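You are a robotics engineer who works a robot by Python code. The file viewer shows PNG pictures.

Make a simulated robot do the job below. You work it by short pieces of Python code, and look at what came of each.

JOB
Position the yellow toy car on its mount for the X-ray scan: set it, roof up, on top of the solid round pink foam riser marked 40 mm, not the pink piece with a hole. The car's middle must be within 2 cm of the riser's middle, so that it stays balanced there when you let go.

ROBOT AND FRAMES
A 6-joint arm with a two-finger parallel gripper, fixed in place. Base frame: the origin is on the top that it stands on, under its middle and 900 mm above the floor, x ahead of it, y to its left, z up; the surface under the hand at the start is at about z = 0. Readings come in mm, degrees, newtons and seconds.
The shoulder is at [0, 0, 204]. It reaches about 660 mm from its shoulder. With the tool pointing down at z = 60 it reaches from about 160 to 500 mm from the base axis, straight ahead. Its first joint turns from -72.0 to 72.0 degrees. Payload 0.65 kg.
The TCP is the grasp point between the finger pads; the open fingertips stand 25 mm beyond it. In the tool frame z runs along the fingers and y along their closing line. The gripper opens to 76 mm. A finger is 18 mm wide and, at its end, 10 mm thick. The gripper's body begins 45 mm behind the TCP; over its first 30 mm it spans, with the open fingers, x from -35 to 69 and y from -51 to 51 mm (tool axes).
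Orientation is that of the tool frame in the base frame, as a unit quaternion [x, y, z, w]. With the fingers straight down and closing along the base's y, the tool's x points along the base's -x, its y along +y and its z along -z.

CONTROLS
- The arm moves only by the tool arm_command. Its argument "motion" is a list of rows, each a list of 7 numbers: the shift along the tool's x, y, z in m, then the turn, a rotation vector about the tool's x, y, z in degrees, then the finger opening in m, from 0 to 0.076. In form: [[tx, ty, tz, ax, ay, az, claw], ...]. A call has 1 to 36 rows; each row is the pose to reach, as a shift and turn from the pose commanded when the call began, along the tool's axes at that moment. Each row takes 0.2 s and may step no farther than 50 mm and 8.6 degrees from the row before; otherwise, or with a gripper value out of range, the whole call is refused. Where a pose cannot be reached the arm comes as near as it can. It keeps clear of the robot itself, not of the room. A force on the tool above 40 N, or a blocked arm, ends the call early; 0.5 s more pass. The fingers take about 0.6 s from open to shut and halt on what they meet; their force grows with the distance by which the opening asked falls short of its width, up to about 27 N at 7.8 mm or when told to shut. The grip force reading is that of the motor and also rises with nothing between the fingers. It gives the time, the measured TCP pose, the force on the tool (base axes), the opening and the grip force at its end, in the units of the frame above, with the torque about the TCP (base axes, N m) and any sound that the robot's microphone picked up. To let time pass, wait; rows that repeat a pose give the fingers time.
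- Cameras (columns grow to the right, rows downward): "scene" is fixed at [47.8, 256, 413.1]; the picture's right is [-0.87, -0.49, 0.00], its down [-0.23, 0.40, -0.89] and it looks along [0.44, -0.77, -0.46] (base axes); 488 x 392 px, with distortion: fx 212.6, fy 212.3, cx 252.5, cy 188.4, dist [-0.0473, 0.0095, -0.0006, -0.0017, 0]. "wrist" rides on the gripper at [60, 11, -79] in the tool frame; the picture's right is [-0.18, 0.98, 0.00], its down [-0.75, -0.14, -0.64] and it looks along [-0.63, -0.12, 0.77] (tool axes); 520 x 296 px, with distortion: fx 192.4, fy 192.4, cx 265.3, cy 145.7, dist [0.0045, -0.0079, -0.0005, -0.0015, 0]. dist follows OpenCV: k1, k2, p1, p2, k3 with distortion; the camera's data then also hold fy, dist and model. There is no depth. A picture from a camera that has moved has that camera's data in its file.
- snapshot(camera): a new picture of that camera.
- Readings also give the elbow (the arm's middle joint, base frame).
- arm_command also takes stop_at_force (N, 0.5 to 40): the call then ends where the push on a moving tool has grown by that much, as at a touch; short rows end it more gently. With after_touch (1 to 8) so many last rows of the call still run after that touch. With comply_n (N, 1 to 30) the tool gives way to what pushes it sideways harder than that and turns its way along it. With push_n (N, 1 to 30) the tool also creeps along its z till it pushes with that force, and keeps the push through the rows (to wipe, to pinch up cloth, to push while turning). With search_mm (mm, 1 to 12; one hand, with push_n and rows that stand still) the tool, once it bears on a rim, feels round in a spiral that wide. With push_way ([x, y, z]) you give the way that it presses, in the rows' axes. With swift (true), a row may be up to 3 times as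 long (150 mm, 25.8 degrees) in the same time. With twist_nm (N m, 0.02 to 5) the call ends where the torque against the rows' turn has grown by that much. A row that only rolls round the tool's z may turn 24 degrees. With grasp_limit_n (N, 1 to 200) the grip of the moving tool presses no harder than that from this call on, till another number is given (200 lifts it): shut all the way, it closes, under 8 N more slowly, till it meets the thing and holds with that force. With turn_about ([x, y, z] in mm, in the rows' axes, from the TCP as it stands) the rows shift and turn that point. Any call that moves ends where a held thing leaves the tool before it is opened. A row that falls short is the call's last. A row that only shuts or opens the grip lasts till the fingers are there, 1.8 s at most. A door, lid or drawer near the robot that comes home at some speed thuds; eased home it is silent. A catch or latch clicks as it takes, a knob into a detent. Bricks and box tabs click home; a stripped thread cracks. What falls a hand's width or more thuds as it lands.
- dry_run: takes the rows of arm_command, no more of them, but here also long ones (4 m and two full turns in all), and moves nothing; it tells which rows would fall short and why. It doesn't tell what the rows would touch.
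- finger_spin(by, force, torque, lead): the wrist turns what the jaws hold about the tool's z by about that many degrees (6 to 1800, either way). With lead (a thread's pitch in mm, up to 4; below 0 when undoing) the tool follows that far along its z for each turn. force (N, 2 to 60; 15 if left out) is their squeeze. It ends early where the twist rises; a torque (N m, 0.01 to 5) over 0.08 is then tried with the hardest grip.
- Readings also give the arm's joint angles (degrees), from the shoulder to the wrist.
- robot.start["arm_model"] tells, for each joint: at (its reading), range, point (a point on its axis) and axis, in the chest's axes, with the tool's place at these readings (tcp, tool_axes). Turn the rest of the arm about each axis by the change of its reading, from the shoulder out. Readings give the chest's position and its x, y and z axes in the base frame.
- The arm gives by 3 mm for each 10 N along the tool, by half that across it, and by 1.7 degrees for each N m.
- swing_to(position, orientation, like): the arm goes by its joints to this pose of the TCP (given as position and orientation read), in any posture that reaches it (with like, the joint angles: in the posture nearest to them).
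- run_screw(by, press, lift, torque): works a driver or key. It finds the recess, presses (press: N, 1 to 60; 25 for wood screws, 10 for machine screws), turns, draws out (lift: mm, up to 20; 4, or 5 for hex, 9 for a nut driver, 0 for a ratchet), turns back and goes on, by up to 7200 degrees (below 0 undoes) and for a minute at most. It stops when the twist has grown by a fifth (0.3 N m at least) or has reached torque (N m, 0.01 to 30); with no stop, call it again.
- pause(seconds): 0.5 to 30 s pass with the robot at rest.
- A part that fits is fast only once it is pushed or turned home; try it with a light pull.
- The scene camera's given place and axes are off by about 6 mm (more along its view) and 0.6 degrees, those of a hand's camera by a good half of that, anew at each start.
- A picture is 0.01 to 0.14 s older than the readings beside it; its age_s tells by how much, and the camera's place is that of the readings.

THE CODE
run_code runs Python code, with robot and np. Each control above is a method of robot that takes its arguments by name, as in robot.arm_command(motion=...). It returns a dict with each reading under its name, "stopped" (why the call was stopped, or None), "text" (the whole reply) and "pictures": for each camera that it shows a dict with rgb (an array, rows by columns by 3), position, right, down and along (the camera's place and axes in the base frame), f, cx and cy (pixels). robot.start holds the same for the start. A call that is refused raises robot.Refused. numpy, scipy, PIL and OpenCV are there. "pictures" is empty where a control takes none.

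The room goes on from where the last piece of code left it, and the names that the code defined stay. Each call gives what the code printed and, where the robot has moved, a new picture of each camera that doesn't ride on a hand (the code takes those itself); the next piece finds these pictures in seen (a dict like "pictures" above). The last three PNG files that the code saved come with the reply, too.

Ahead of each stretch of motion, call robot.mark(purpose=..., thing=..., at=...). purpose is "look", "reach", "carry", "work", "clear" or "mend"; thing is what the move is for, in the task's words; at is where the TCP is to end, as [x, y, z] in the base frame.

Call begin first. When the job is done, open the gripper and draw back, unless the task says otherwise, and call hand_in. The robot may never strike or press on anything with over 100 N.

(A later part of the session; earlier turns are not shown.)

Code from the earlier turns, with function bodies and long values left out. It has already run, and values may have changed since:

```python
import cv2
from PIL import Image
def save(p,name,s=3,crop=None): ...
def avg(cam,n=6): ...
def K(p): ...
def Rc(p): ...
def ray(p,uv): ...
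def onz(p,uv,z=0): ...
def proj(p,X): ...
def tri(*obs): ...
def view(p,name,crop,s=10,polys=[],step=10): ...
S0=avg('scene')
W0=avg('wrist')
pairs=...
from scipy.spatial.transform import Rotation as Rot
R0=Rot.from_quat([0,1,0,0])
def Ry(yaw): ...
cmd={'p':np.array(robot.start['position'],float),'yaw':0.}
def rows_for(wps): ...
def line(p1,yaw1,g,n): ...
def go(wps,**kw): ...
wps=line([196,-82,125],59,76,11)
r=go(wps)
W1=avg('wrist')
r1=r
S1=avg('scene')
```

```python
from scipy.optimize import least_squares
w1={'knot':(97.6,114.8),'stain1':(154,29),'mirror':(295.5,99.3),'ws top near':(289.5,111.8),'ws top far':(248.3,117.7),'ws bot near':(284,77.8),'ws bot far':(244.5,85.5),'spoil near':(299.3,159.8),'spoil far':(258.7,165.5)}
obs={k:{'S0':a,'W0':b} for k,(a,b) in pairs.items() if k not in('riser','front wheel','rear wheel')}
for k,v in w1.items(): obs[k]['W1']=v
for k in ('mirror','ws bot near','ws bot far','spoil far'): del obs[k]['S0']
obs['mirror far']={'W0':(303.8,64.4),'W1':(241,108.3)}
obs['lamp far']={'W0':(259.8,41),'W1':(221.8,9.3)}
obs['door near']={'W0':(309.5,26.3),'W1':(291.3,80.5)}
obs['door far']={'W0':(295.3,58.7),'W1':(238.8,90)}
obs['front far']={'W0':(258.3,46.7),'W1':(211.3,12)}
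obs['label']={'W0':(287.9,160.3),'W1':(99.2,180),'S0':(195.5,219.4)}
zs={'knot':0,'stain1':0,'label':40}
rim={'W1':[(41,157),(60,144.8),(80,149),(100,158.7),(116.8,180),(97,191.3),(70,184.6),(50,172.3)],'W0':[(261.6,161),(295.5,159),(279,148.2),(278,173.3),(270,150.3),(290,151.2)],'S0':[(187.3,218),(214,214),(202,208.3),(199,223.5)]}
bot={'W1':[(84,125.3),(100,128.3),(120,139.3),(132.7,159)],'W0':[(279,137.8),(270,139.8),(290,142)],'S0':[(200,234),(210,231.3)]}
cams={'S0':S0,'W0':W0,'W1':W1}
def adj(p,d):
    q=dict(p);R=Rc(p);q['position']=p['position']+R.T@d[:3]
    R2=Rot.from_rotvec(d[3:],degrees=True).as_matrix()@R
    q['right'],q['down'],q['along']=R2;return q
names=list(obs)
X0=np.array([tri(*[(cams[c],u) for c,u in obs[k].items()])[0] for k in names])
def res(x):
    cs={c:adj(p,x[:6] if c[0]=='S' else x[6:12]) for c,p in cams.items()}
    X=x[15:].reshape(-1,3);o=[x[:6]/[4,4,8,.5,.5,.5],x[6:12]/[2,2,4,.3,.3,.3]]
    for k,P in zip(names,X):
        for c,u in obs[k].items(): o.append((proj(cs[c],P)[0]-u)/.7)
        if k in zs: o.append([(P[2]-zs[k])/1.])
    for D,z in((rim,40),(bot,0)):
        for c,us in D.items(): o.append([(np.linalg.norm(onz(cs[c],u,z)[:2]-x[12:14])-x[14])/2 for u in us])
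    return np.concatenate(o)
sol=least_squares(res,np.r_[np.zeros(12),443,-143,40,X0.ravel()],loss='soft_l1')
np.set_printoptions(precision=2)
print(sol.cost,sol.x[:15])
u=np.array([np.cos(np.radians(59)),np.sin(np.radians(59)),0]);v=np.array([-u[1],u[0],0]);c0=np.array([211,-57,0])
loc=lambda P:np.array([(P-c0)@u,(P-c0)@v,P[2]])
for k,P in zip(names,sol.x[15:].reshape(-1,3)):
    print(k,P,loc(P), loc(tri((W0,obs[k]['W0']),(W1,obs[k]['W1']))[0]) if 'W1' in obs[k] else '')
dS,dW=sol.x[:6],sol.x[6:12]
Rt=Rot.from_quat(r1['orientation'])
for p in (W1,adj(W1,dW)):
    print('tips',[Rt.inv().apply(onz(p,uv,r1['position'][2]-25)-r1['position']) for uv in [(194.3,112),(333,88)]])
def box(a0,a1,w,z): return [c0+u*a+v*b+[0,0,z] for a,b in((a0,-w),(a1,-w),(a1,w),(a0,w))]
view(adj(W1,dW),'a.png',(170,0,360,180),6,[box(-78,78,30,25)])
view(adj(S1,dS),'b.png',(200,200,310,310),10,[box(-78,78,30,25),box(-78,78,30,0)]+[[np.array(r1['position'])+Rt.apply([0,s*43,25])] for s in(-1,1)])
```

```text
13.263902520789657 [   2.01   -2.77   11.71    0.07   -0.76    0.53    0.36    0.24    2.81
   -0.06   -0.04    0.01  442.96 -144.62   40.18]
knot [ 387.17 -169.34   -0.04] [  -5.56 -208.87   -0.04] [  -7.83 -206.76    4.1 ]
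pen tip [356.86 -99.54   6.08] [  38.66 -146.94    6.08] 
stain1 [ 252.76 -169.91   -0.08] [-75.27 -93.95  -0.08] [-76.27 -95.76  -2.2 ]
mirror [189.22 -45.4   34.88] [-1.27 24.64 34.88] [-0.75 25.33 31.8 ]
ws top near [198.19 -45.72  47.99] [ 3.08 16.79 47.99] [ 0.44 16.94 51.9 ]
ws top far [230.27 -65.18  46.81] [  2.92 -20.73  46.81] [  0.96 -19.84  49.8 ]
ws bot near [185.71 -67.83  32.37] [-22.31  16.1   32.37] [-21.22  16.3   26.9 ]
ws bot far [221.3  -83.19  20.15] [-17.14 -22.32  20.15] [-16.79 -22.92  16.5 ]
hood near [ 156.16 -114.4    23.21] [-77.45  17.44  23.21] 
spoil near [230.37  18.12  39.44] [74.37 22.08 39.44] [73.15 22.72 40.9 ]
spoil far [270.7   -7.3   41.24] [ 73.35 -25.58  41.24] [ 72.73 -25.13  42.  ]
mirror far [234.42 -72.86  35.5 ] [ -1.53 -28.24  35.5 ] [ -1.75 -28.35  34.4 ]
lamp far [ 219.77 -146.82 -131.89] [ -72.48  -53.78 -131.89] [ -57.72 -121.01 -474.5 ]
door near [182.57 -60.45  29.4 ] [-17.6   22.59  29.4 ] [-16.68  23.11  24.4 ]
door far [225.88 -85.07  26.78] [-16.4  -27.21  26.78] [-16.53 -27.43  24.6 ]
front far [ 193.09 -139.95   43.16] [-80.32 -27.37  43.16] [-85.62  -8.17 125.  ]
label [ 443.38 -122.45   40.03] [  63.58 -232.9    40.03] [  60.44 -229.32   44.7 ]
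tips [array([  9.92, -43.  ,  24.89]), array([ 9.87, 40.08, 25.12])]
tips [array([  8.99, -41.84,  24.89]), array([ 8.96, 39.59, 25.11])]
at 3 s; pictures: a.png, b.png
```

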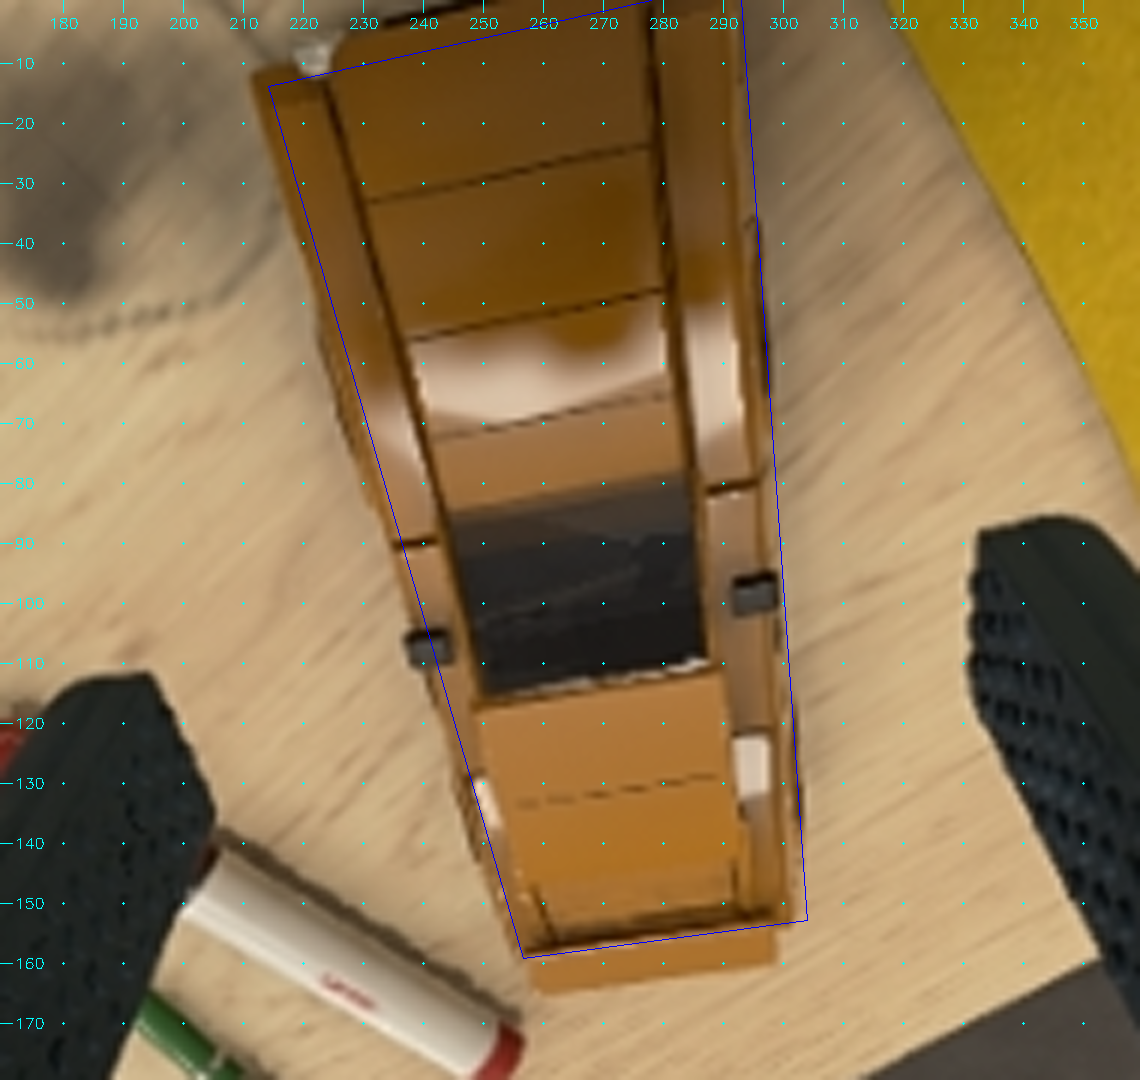

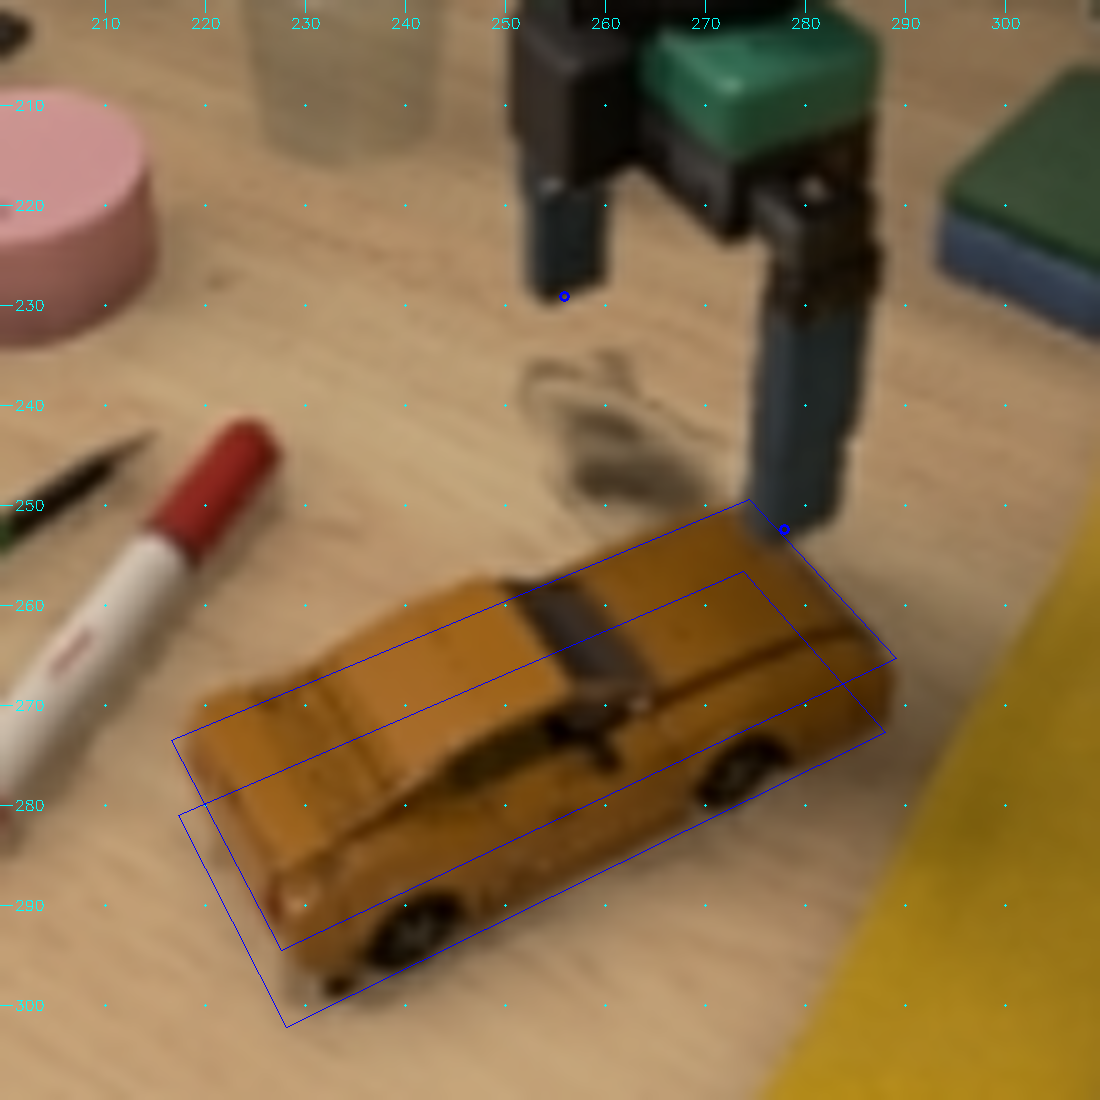

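```python
G=c0+10*u-1.3*v+[0,0,34]
robot.mark(purpose='reach',thing='yellow toy car',at=[float(x) for x in G])
sm=lambda s:(lambda t:t*t*(3-2*t))(np.clip(s,0,1))
p0=cmd['p'].copy();n=9;wps=[]
for i in range(1,n+1):
    s=i/n;p=p0+(G-p0)*np.array([sm(s/.7),sm(s/.7),sm(s)]);wps.append((p,59,76))
r=go(wps)
W2=avg('wrist',3); save(W2,'w2.png',2)
if not r['stopped'] and np.linalg.norm(r['wrist_force'])<3:
    r=go([(G,59,0)],grasp_limit_n=18)
    rg=r
    W3=avg('wrist',3); save(W3,'w3.png',2)
    save(avg('scene'),'s3.png',6,(170,170,320,320))
```

```text
t: 4.9
position: [218.4, -49.4, 35.0]
orientation: [-0.493, 0.87, -0.001, 0.0]
wrist_force: [0.6, -1.0, 0.6]
ft_torque: [0.0, 0.01, 0.0]
grip_width: 76.0
grip_force: 0.1
joint angles: [12.5, 19.3, 0.0, 163.5, -0.1, 90.1, -71.7]
elbow: [63.3, -15.7, 393.0]
joints allow a turn about the tool's z of: [240.0, -100.0]
chest position: [-0.4, -0.1, 204.6]
chest axes: [[1.0, 0.0, 0.0], [0.0, 1.0, 0.0], [0.0, 0.0, 1.0]]
t: 5.8
position: [218.4, -49.5, 35.0]
orientation: [-0.493, 0.87, -0.001, 0.0]
wrist_force: [-0.5, 0.2, -0.6]
mean force: [0.15, -0.03, 0.58]
ft_torque: [-0.03, 0.04, -0.02]
grip_width: 64.2
grip_force: 16.0
joint angles: [12.5, 19.3, 0.0, 163.5, -0.1, 90.1, -71.7]
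elbow: [63.3, -15.7, 393.0]
joints allow a turn about the tool's z of: [240.0, -100.0]
chest position: [-0.4, -0.1, 204.6]
chest axes: [[1.0, 0.0, 0.0], [0.0, 1.0, 0.0], [0.0, 0.0, 1.0]]
at 6 s; pictures: scene, w2.png, w3.png, s3.png
```

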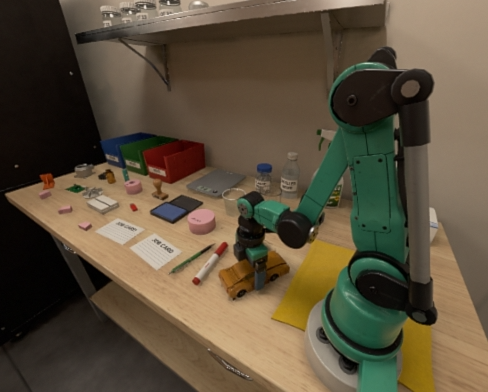

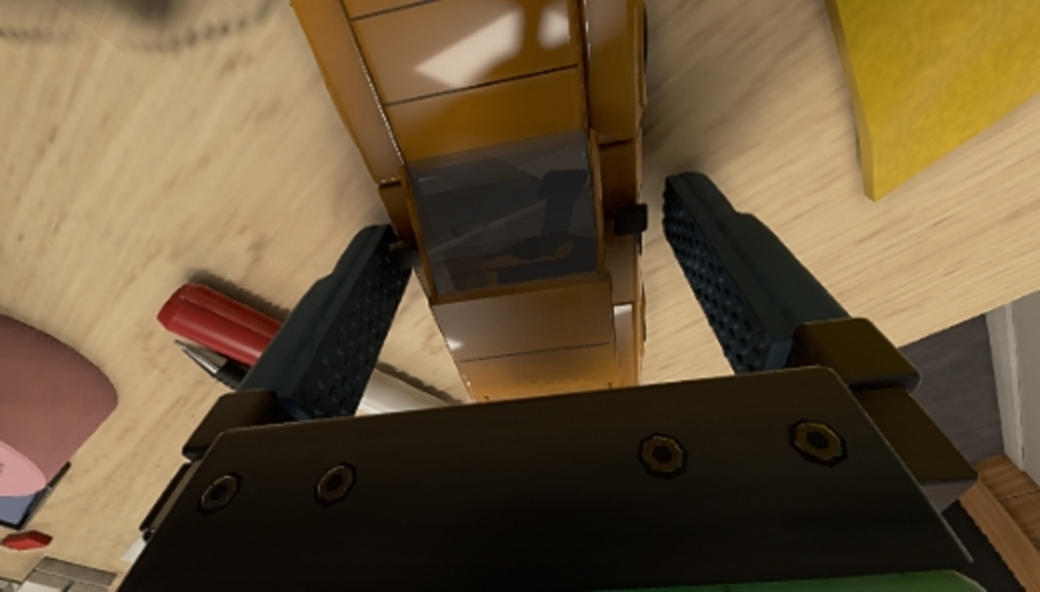

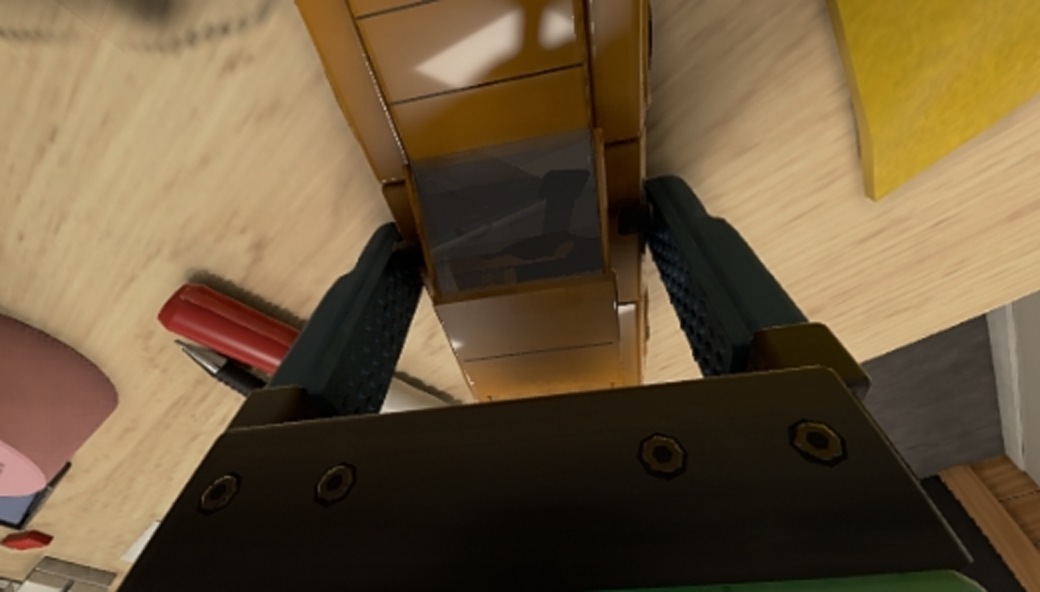

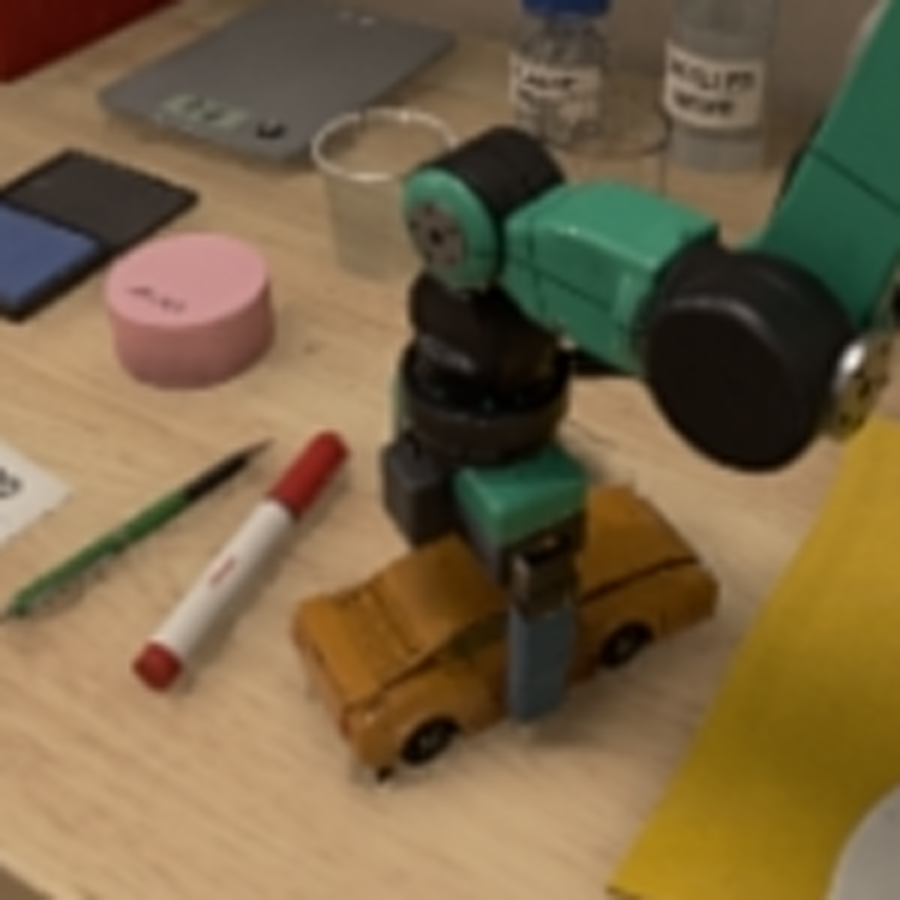

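```python
RC=np.array([443,-144.6,0]); T=RC+[13,0,74]
robot.mark(purpose='carry',thing='yellow toy car onto the pink 40 mm riser',at=[float(x) for x in T])
p0=cmd['p'].copy();n=18;wps=[]
for i in range(1,n+1):
    s=i/n;k=sm((s-.12)/.8)
    p=p0+(T-p0)*k; p[2]=34+(125-34)*sm(s/.45)-(125-94)*sm((s-.68)/.32)
    wps.append((p,59*(1-k),0))
r=go(wps); r4=r
W4=avg('wrist',3); S4=avg('scene'); save(W4,'w4.png',2)
circ=lambda z:[RC+[40*np.cos(t),40*np.sin(t),z] for t in np.linspace(0,2*np.pi,40)]
view(adj(W4,dW),'a.png',(150,0,390,200),5,[circ(40)])
view(adj(S4,dS),'b.png',(160,160,250,245),12,[circ(40)])
```

```text
t: 9.7
position: [455.8, -142.9, 94.0]
orientation: [-0.001, 1.0, -0.002, 0.0]
wrist_force: [0.2, 0.0, -1.7]
ft_torque: [-0.01, -0.03, -0.04]
grip_width: 64.2
grip_force: 15.8
joint angles: [17.5, 64.9, 0.0, 98.1, -0.1, 90.1, -17.6]
elbow: [174.5, -53.5, 287.8]
joints allow a turn about the tool's z of: [190.0, -150.0]
chest position: [-0.4, -0.1, 204.6]
chest axes: [[1.0, 0.0, 0.0], [0.0, 1.0, 0.0], [0.0, 0.0, 1.0]]
at 10 s; pictures: scene, w4.png, a.png, b.png
```

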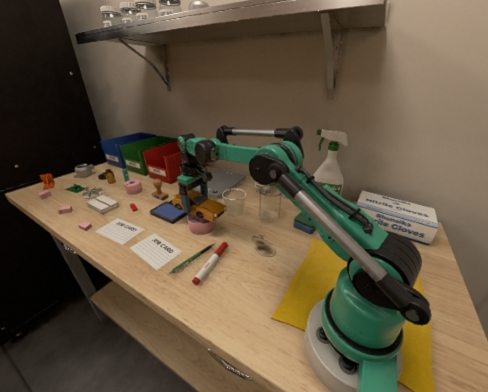

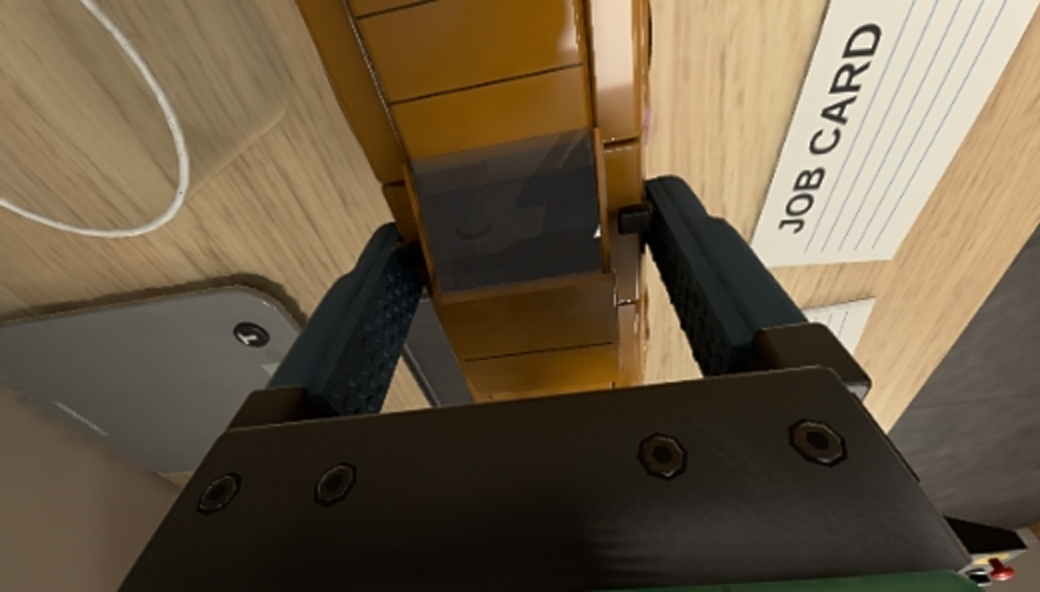

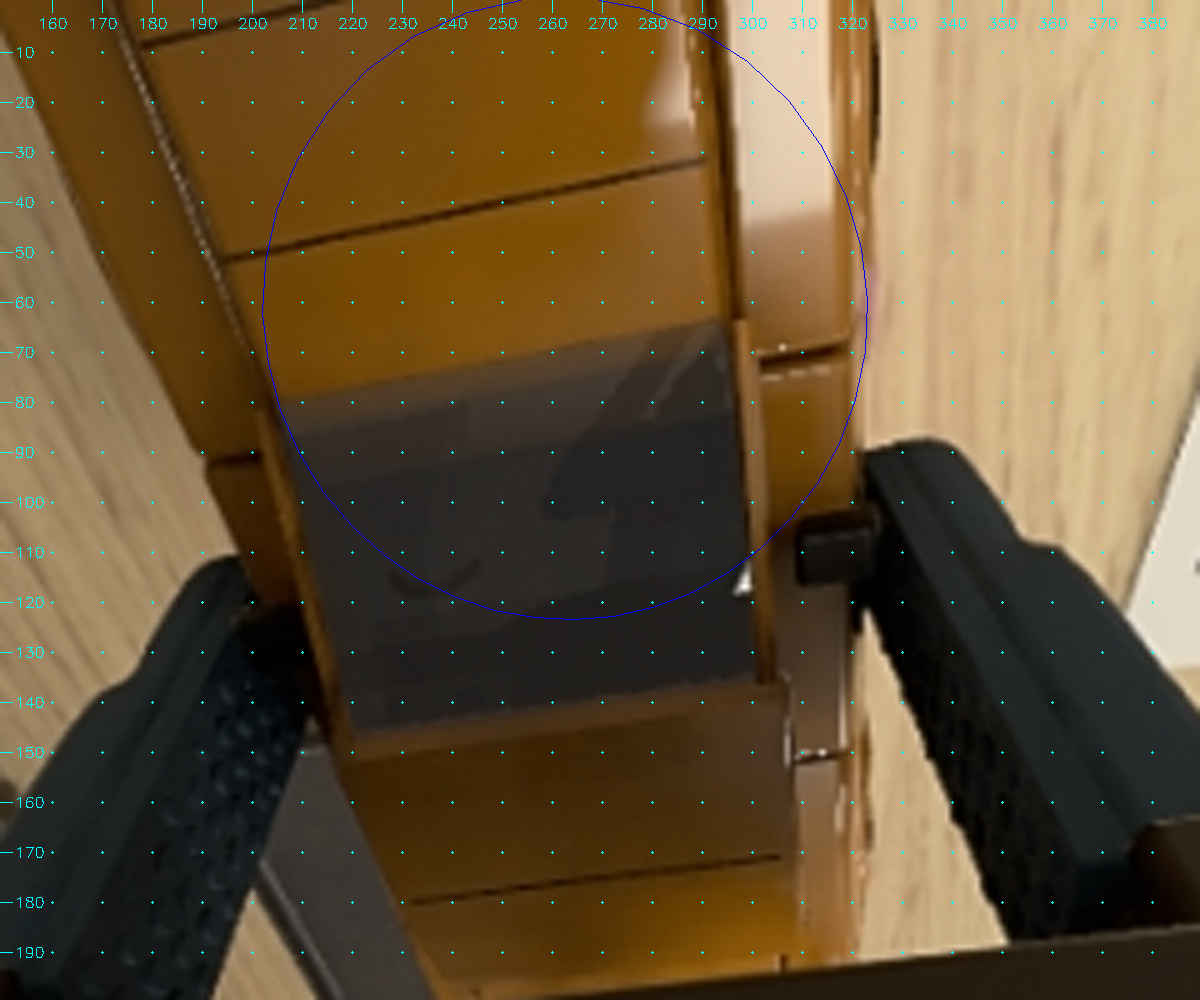

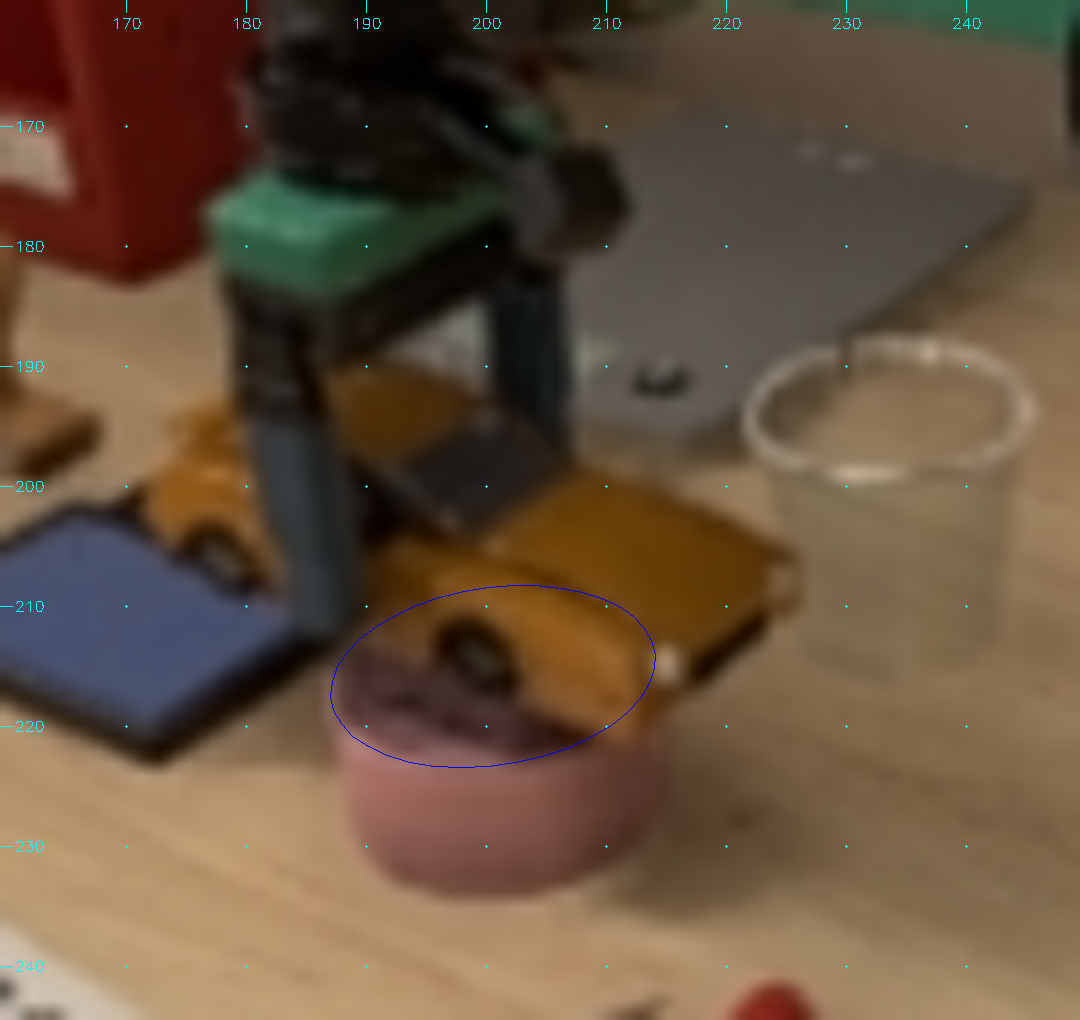

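```python
zs_=[90,86,82,79,77.5,76.5,75.5,74.5,73.5,72.5,71.5,70.5,69.5,68.5]
r=go([([456,-144.8,z],0,0) for z in zs_],stop_at_force=2.5); r5=r
W5=avg('wrist',3); S5=avg('scene')
view(adj(W5,dW),'a.png',(150,0,390,200),5,[circ(40)])
view(adj(S5,dS),'b.png',(160,160,250,245),12,[])
```

```text
t: 12.3
position: [456.1, -144.3, 74.2]
orientation: [-0.001, 1.0, -0.002, -0.001]
wrist_force: [0.8, -0.2, -0.2]
ft_torque: [-0.02, 0.04, -0.04]
grip_width: 64.2
grip_force: 16.0
joint angles: [17.5, 66.7, 0.0, 102.2, -0.1, 90.2, -17.6]
elbow: [178.7, -51.9, 283.9]
joints allow a turn about the tool's z of: [190.0, -150.0]
chest position: [-0.4, -0.1, 204.6]
chest axes: [[1.0, 0.0, 0.0], [0.0, 1.0, 0.0], [0.0, 0.0, 1.0]]
stopped in row 11: the force on the tool changed by as much as was asked; the commanded pose now lies on the row's line, as far along as the tool got
at 12 s; pictures: scene, a.png, b.png
```

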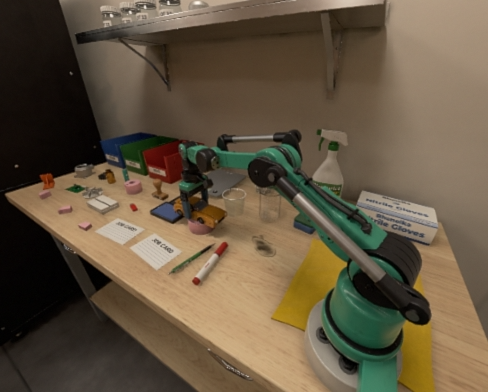

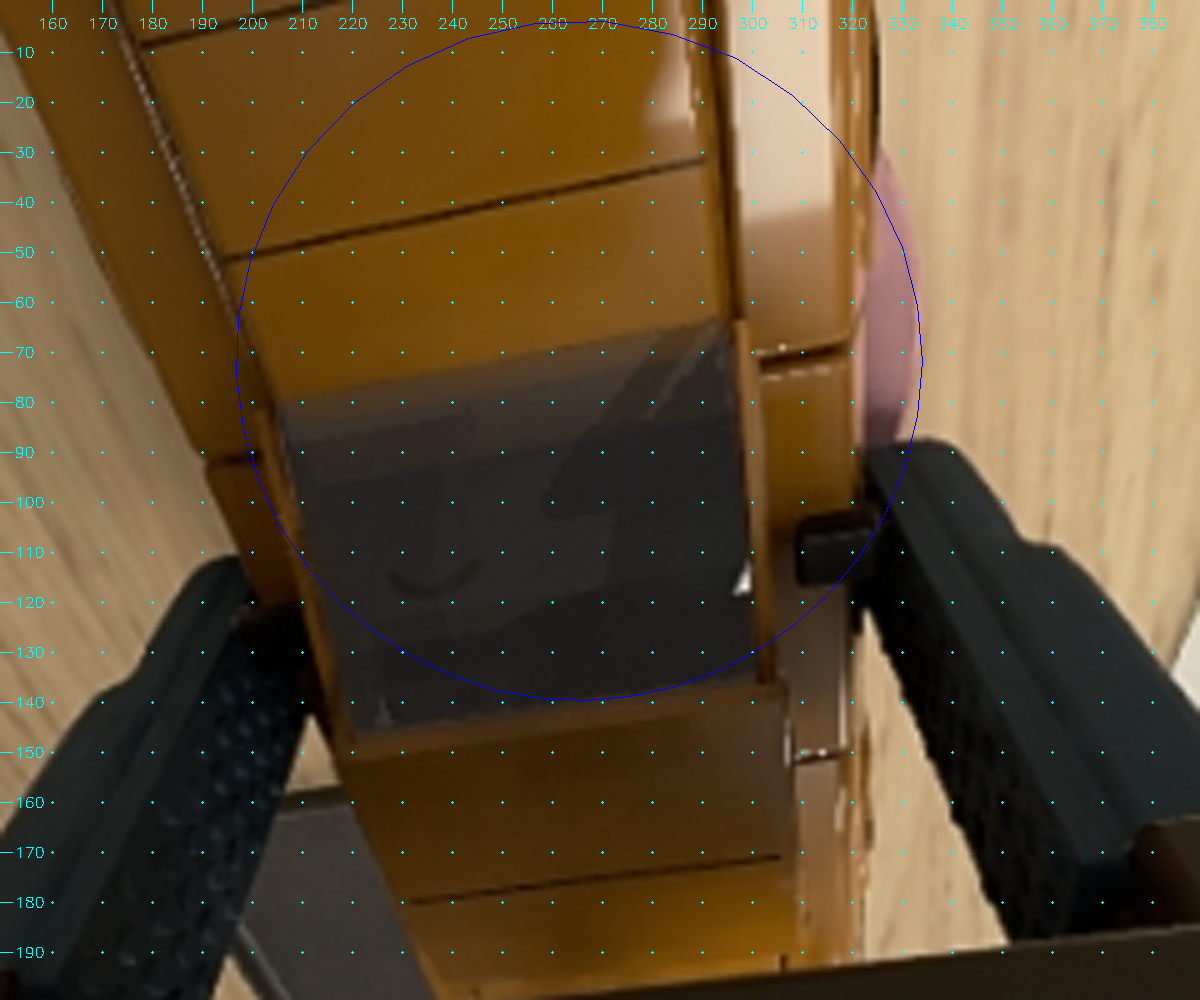

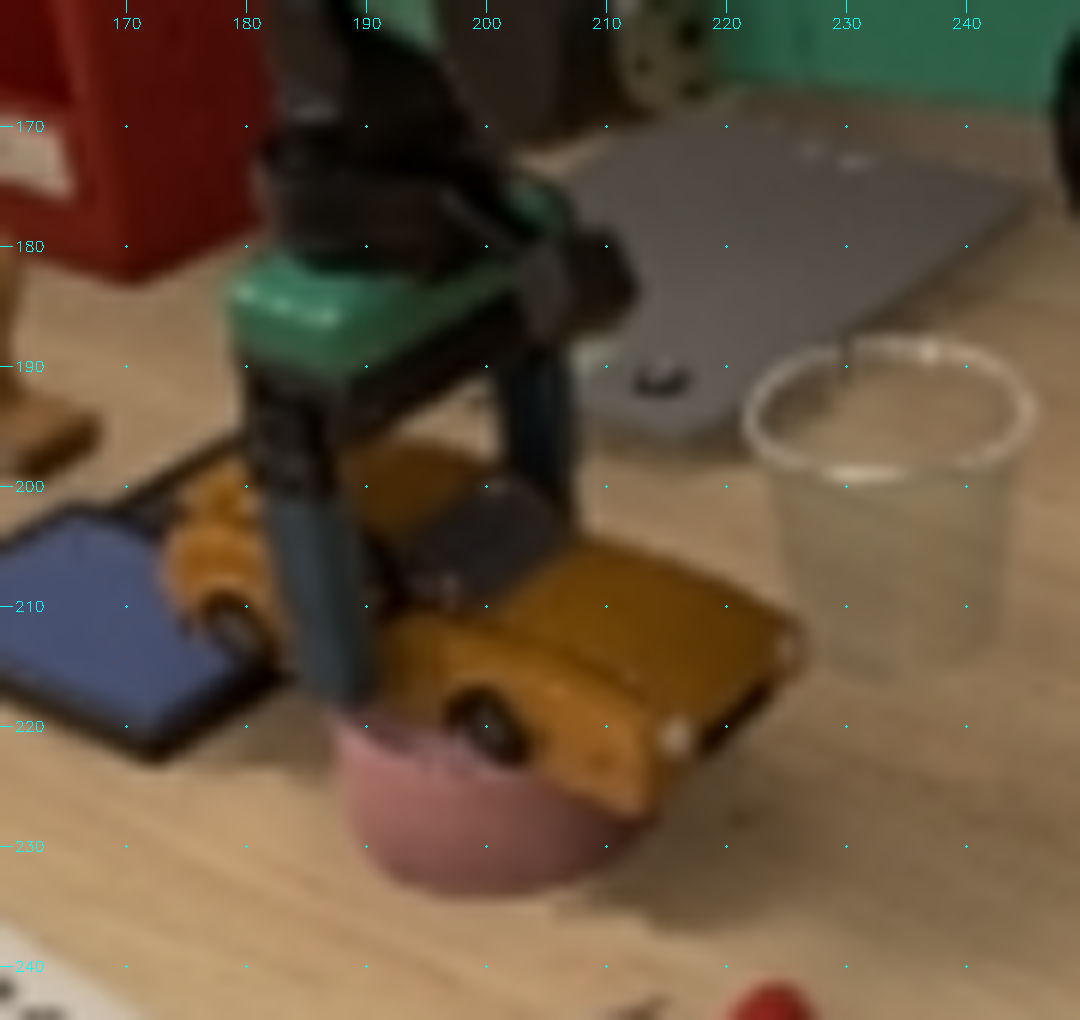

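```python
robot.mark(purpose='clear',thing='yellow toy car',at=[410,-144.5,190])
p=cmd['p'].copy()
r=go([(p,0,76)])
W6=avg('wrist',3); S6=avg('scene')
view(adj(W6,dW),'a.png',(150,0,390,200),5,[circ(40)])
view(adj(S6,dS),'b.png',(160,160,250,245),12,[])
```

```text
t: 12.9
position: [456.1, -144.3, 74.2]
orientation: [-0.001, 1.0, -0.002, -0.001]
wrist_force: [0.9, 0.9, 0.7]
mean force: [-0.11, 0.1, -0.51]
ft_torque: [-0.02, 0.01, -0.01]
grip_width: 76.2
grip_force: 0.0
joint angles: [17.5, 66.7, 0.0, 102.2, -0.1, 90.2, -17.6]
elbow: [178.7, -51.9, 283.9]
joints allow a turn about the tool's z of: [190.0, -150.0]
chest position: [-0.4, -0.1, 204.6]
chest axes: [[1.0, 0.0, 0.0], [0.0, 1.0, 0.0], [0.0, 0.0, 1.0]]
at 13 s; pictures: scene, a.png, b.png
```

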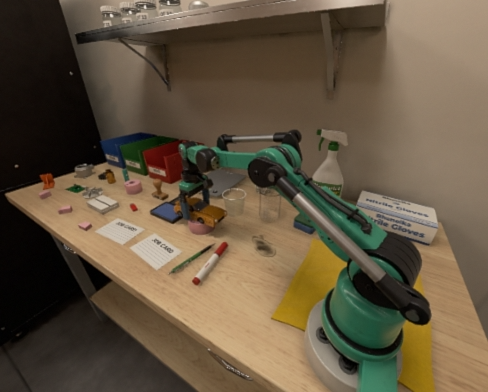

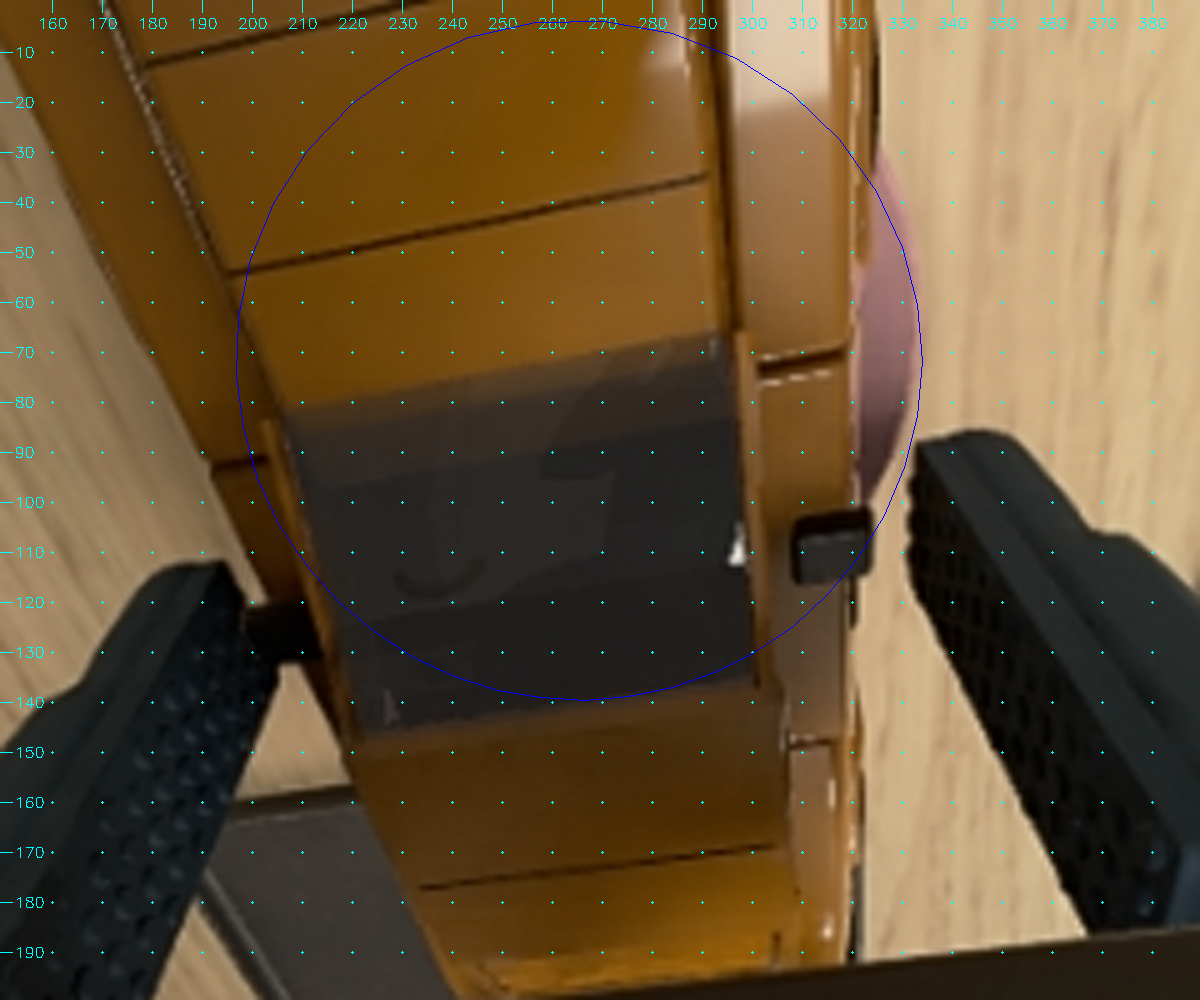

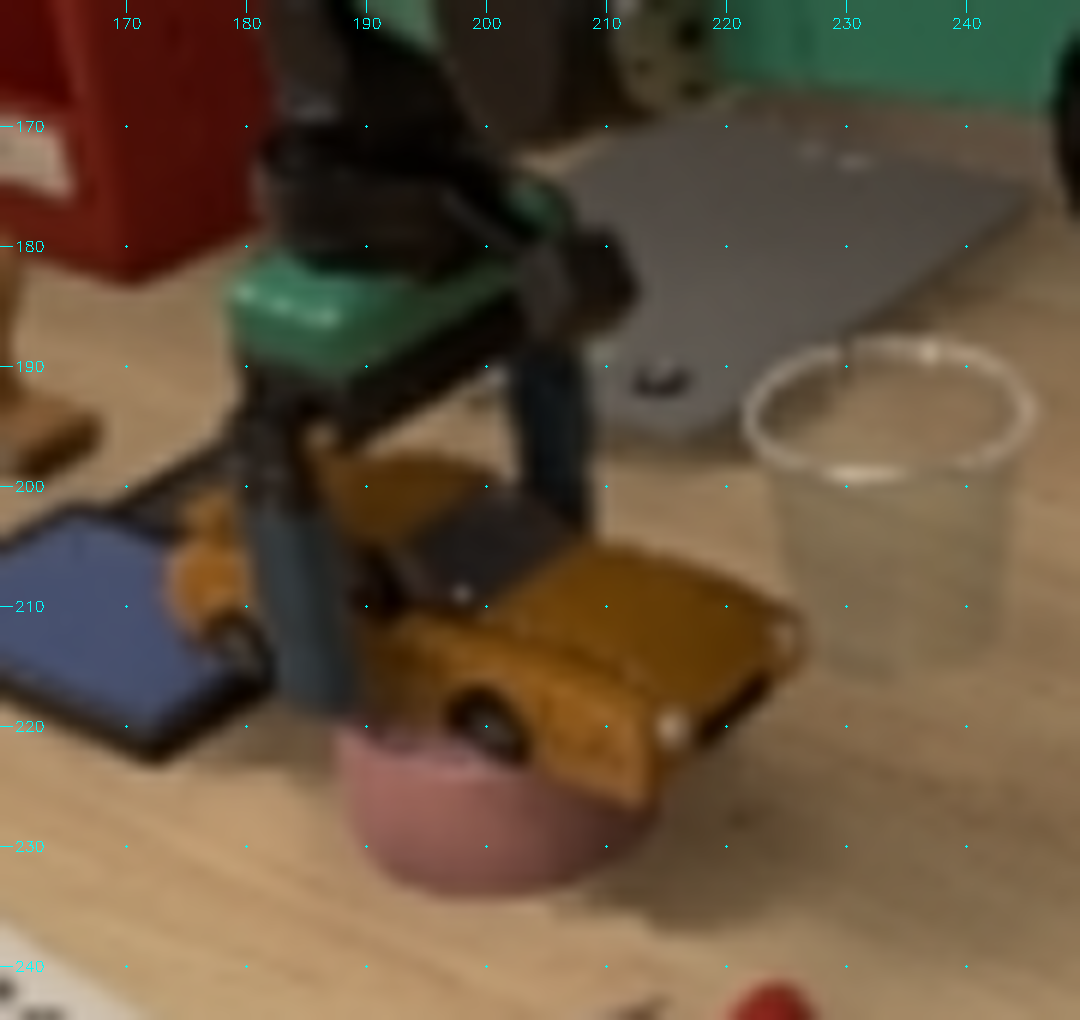

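```python
p0=cmd['p'].copy();E=np.array([400,p0[1],195]);n=10
robot.mark(purpose='clear',thing='yellow toy car',at=[float(x) for x in E])
wps=[(p0+(E-p0)*np.array([sm((i/n-.4)/.6),0,sm(i/n)]),0,76) for i in range(1,n+1)]
print(robot.dry_run(motion=rows_for(wps))['text'])
r=go(wps)
W7=avg('wrist',4); S7=avg('scene')
bx=lambda z:[RC+[a,b,z] for a,b in((-78,-31),(78,-31),(78,31),(-78,31))]
view(adj(W7,dW),'a.png',(170,0,370,190),6,[circ(40),bx(63)])
view(adj(S7,dS),'b.png',(160,160,250,245),12,[])
Image.fromarray(cv2.resize(np.vstack([S0['rgb'][130:320,20:350],S7['rgb'][130:320,20:350]]),None,fx=3.5,fy=3.5,interpolation=cv2.INTER_CUBIC)).save('c.png')
```

```text
every row is in reach
t: 15.3
position: [399.9, -144.4, 195.0]
orientation: [-0.001, 1.0, -0.002, -0.001]
wrist_force: [0.2, 0.0, 0.4]
ft_torque: [0.0, 0.03, -0.01]
grip_width: 76.2
grip_force: 0.1
joint angles: [19.8, 39.0, 0.0, 89.6, -0.1, 90.1, -19.9]
elbow: [115.7, -40.6, 361.1]
joints allow a turn about the tool's z of: [190.0, -150.0]
chest position: [-0.4, -0.1, 204.6]
chest axes: [[1.0, 0.0, 0.0], [0.0, 1.0, 0.0], [0.0, 0.0, 1.0]]
at 15 s; pictures: scene, a.png, b.png, c.png
```

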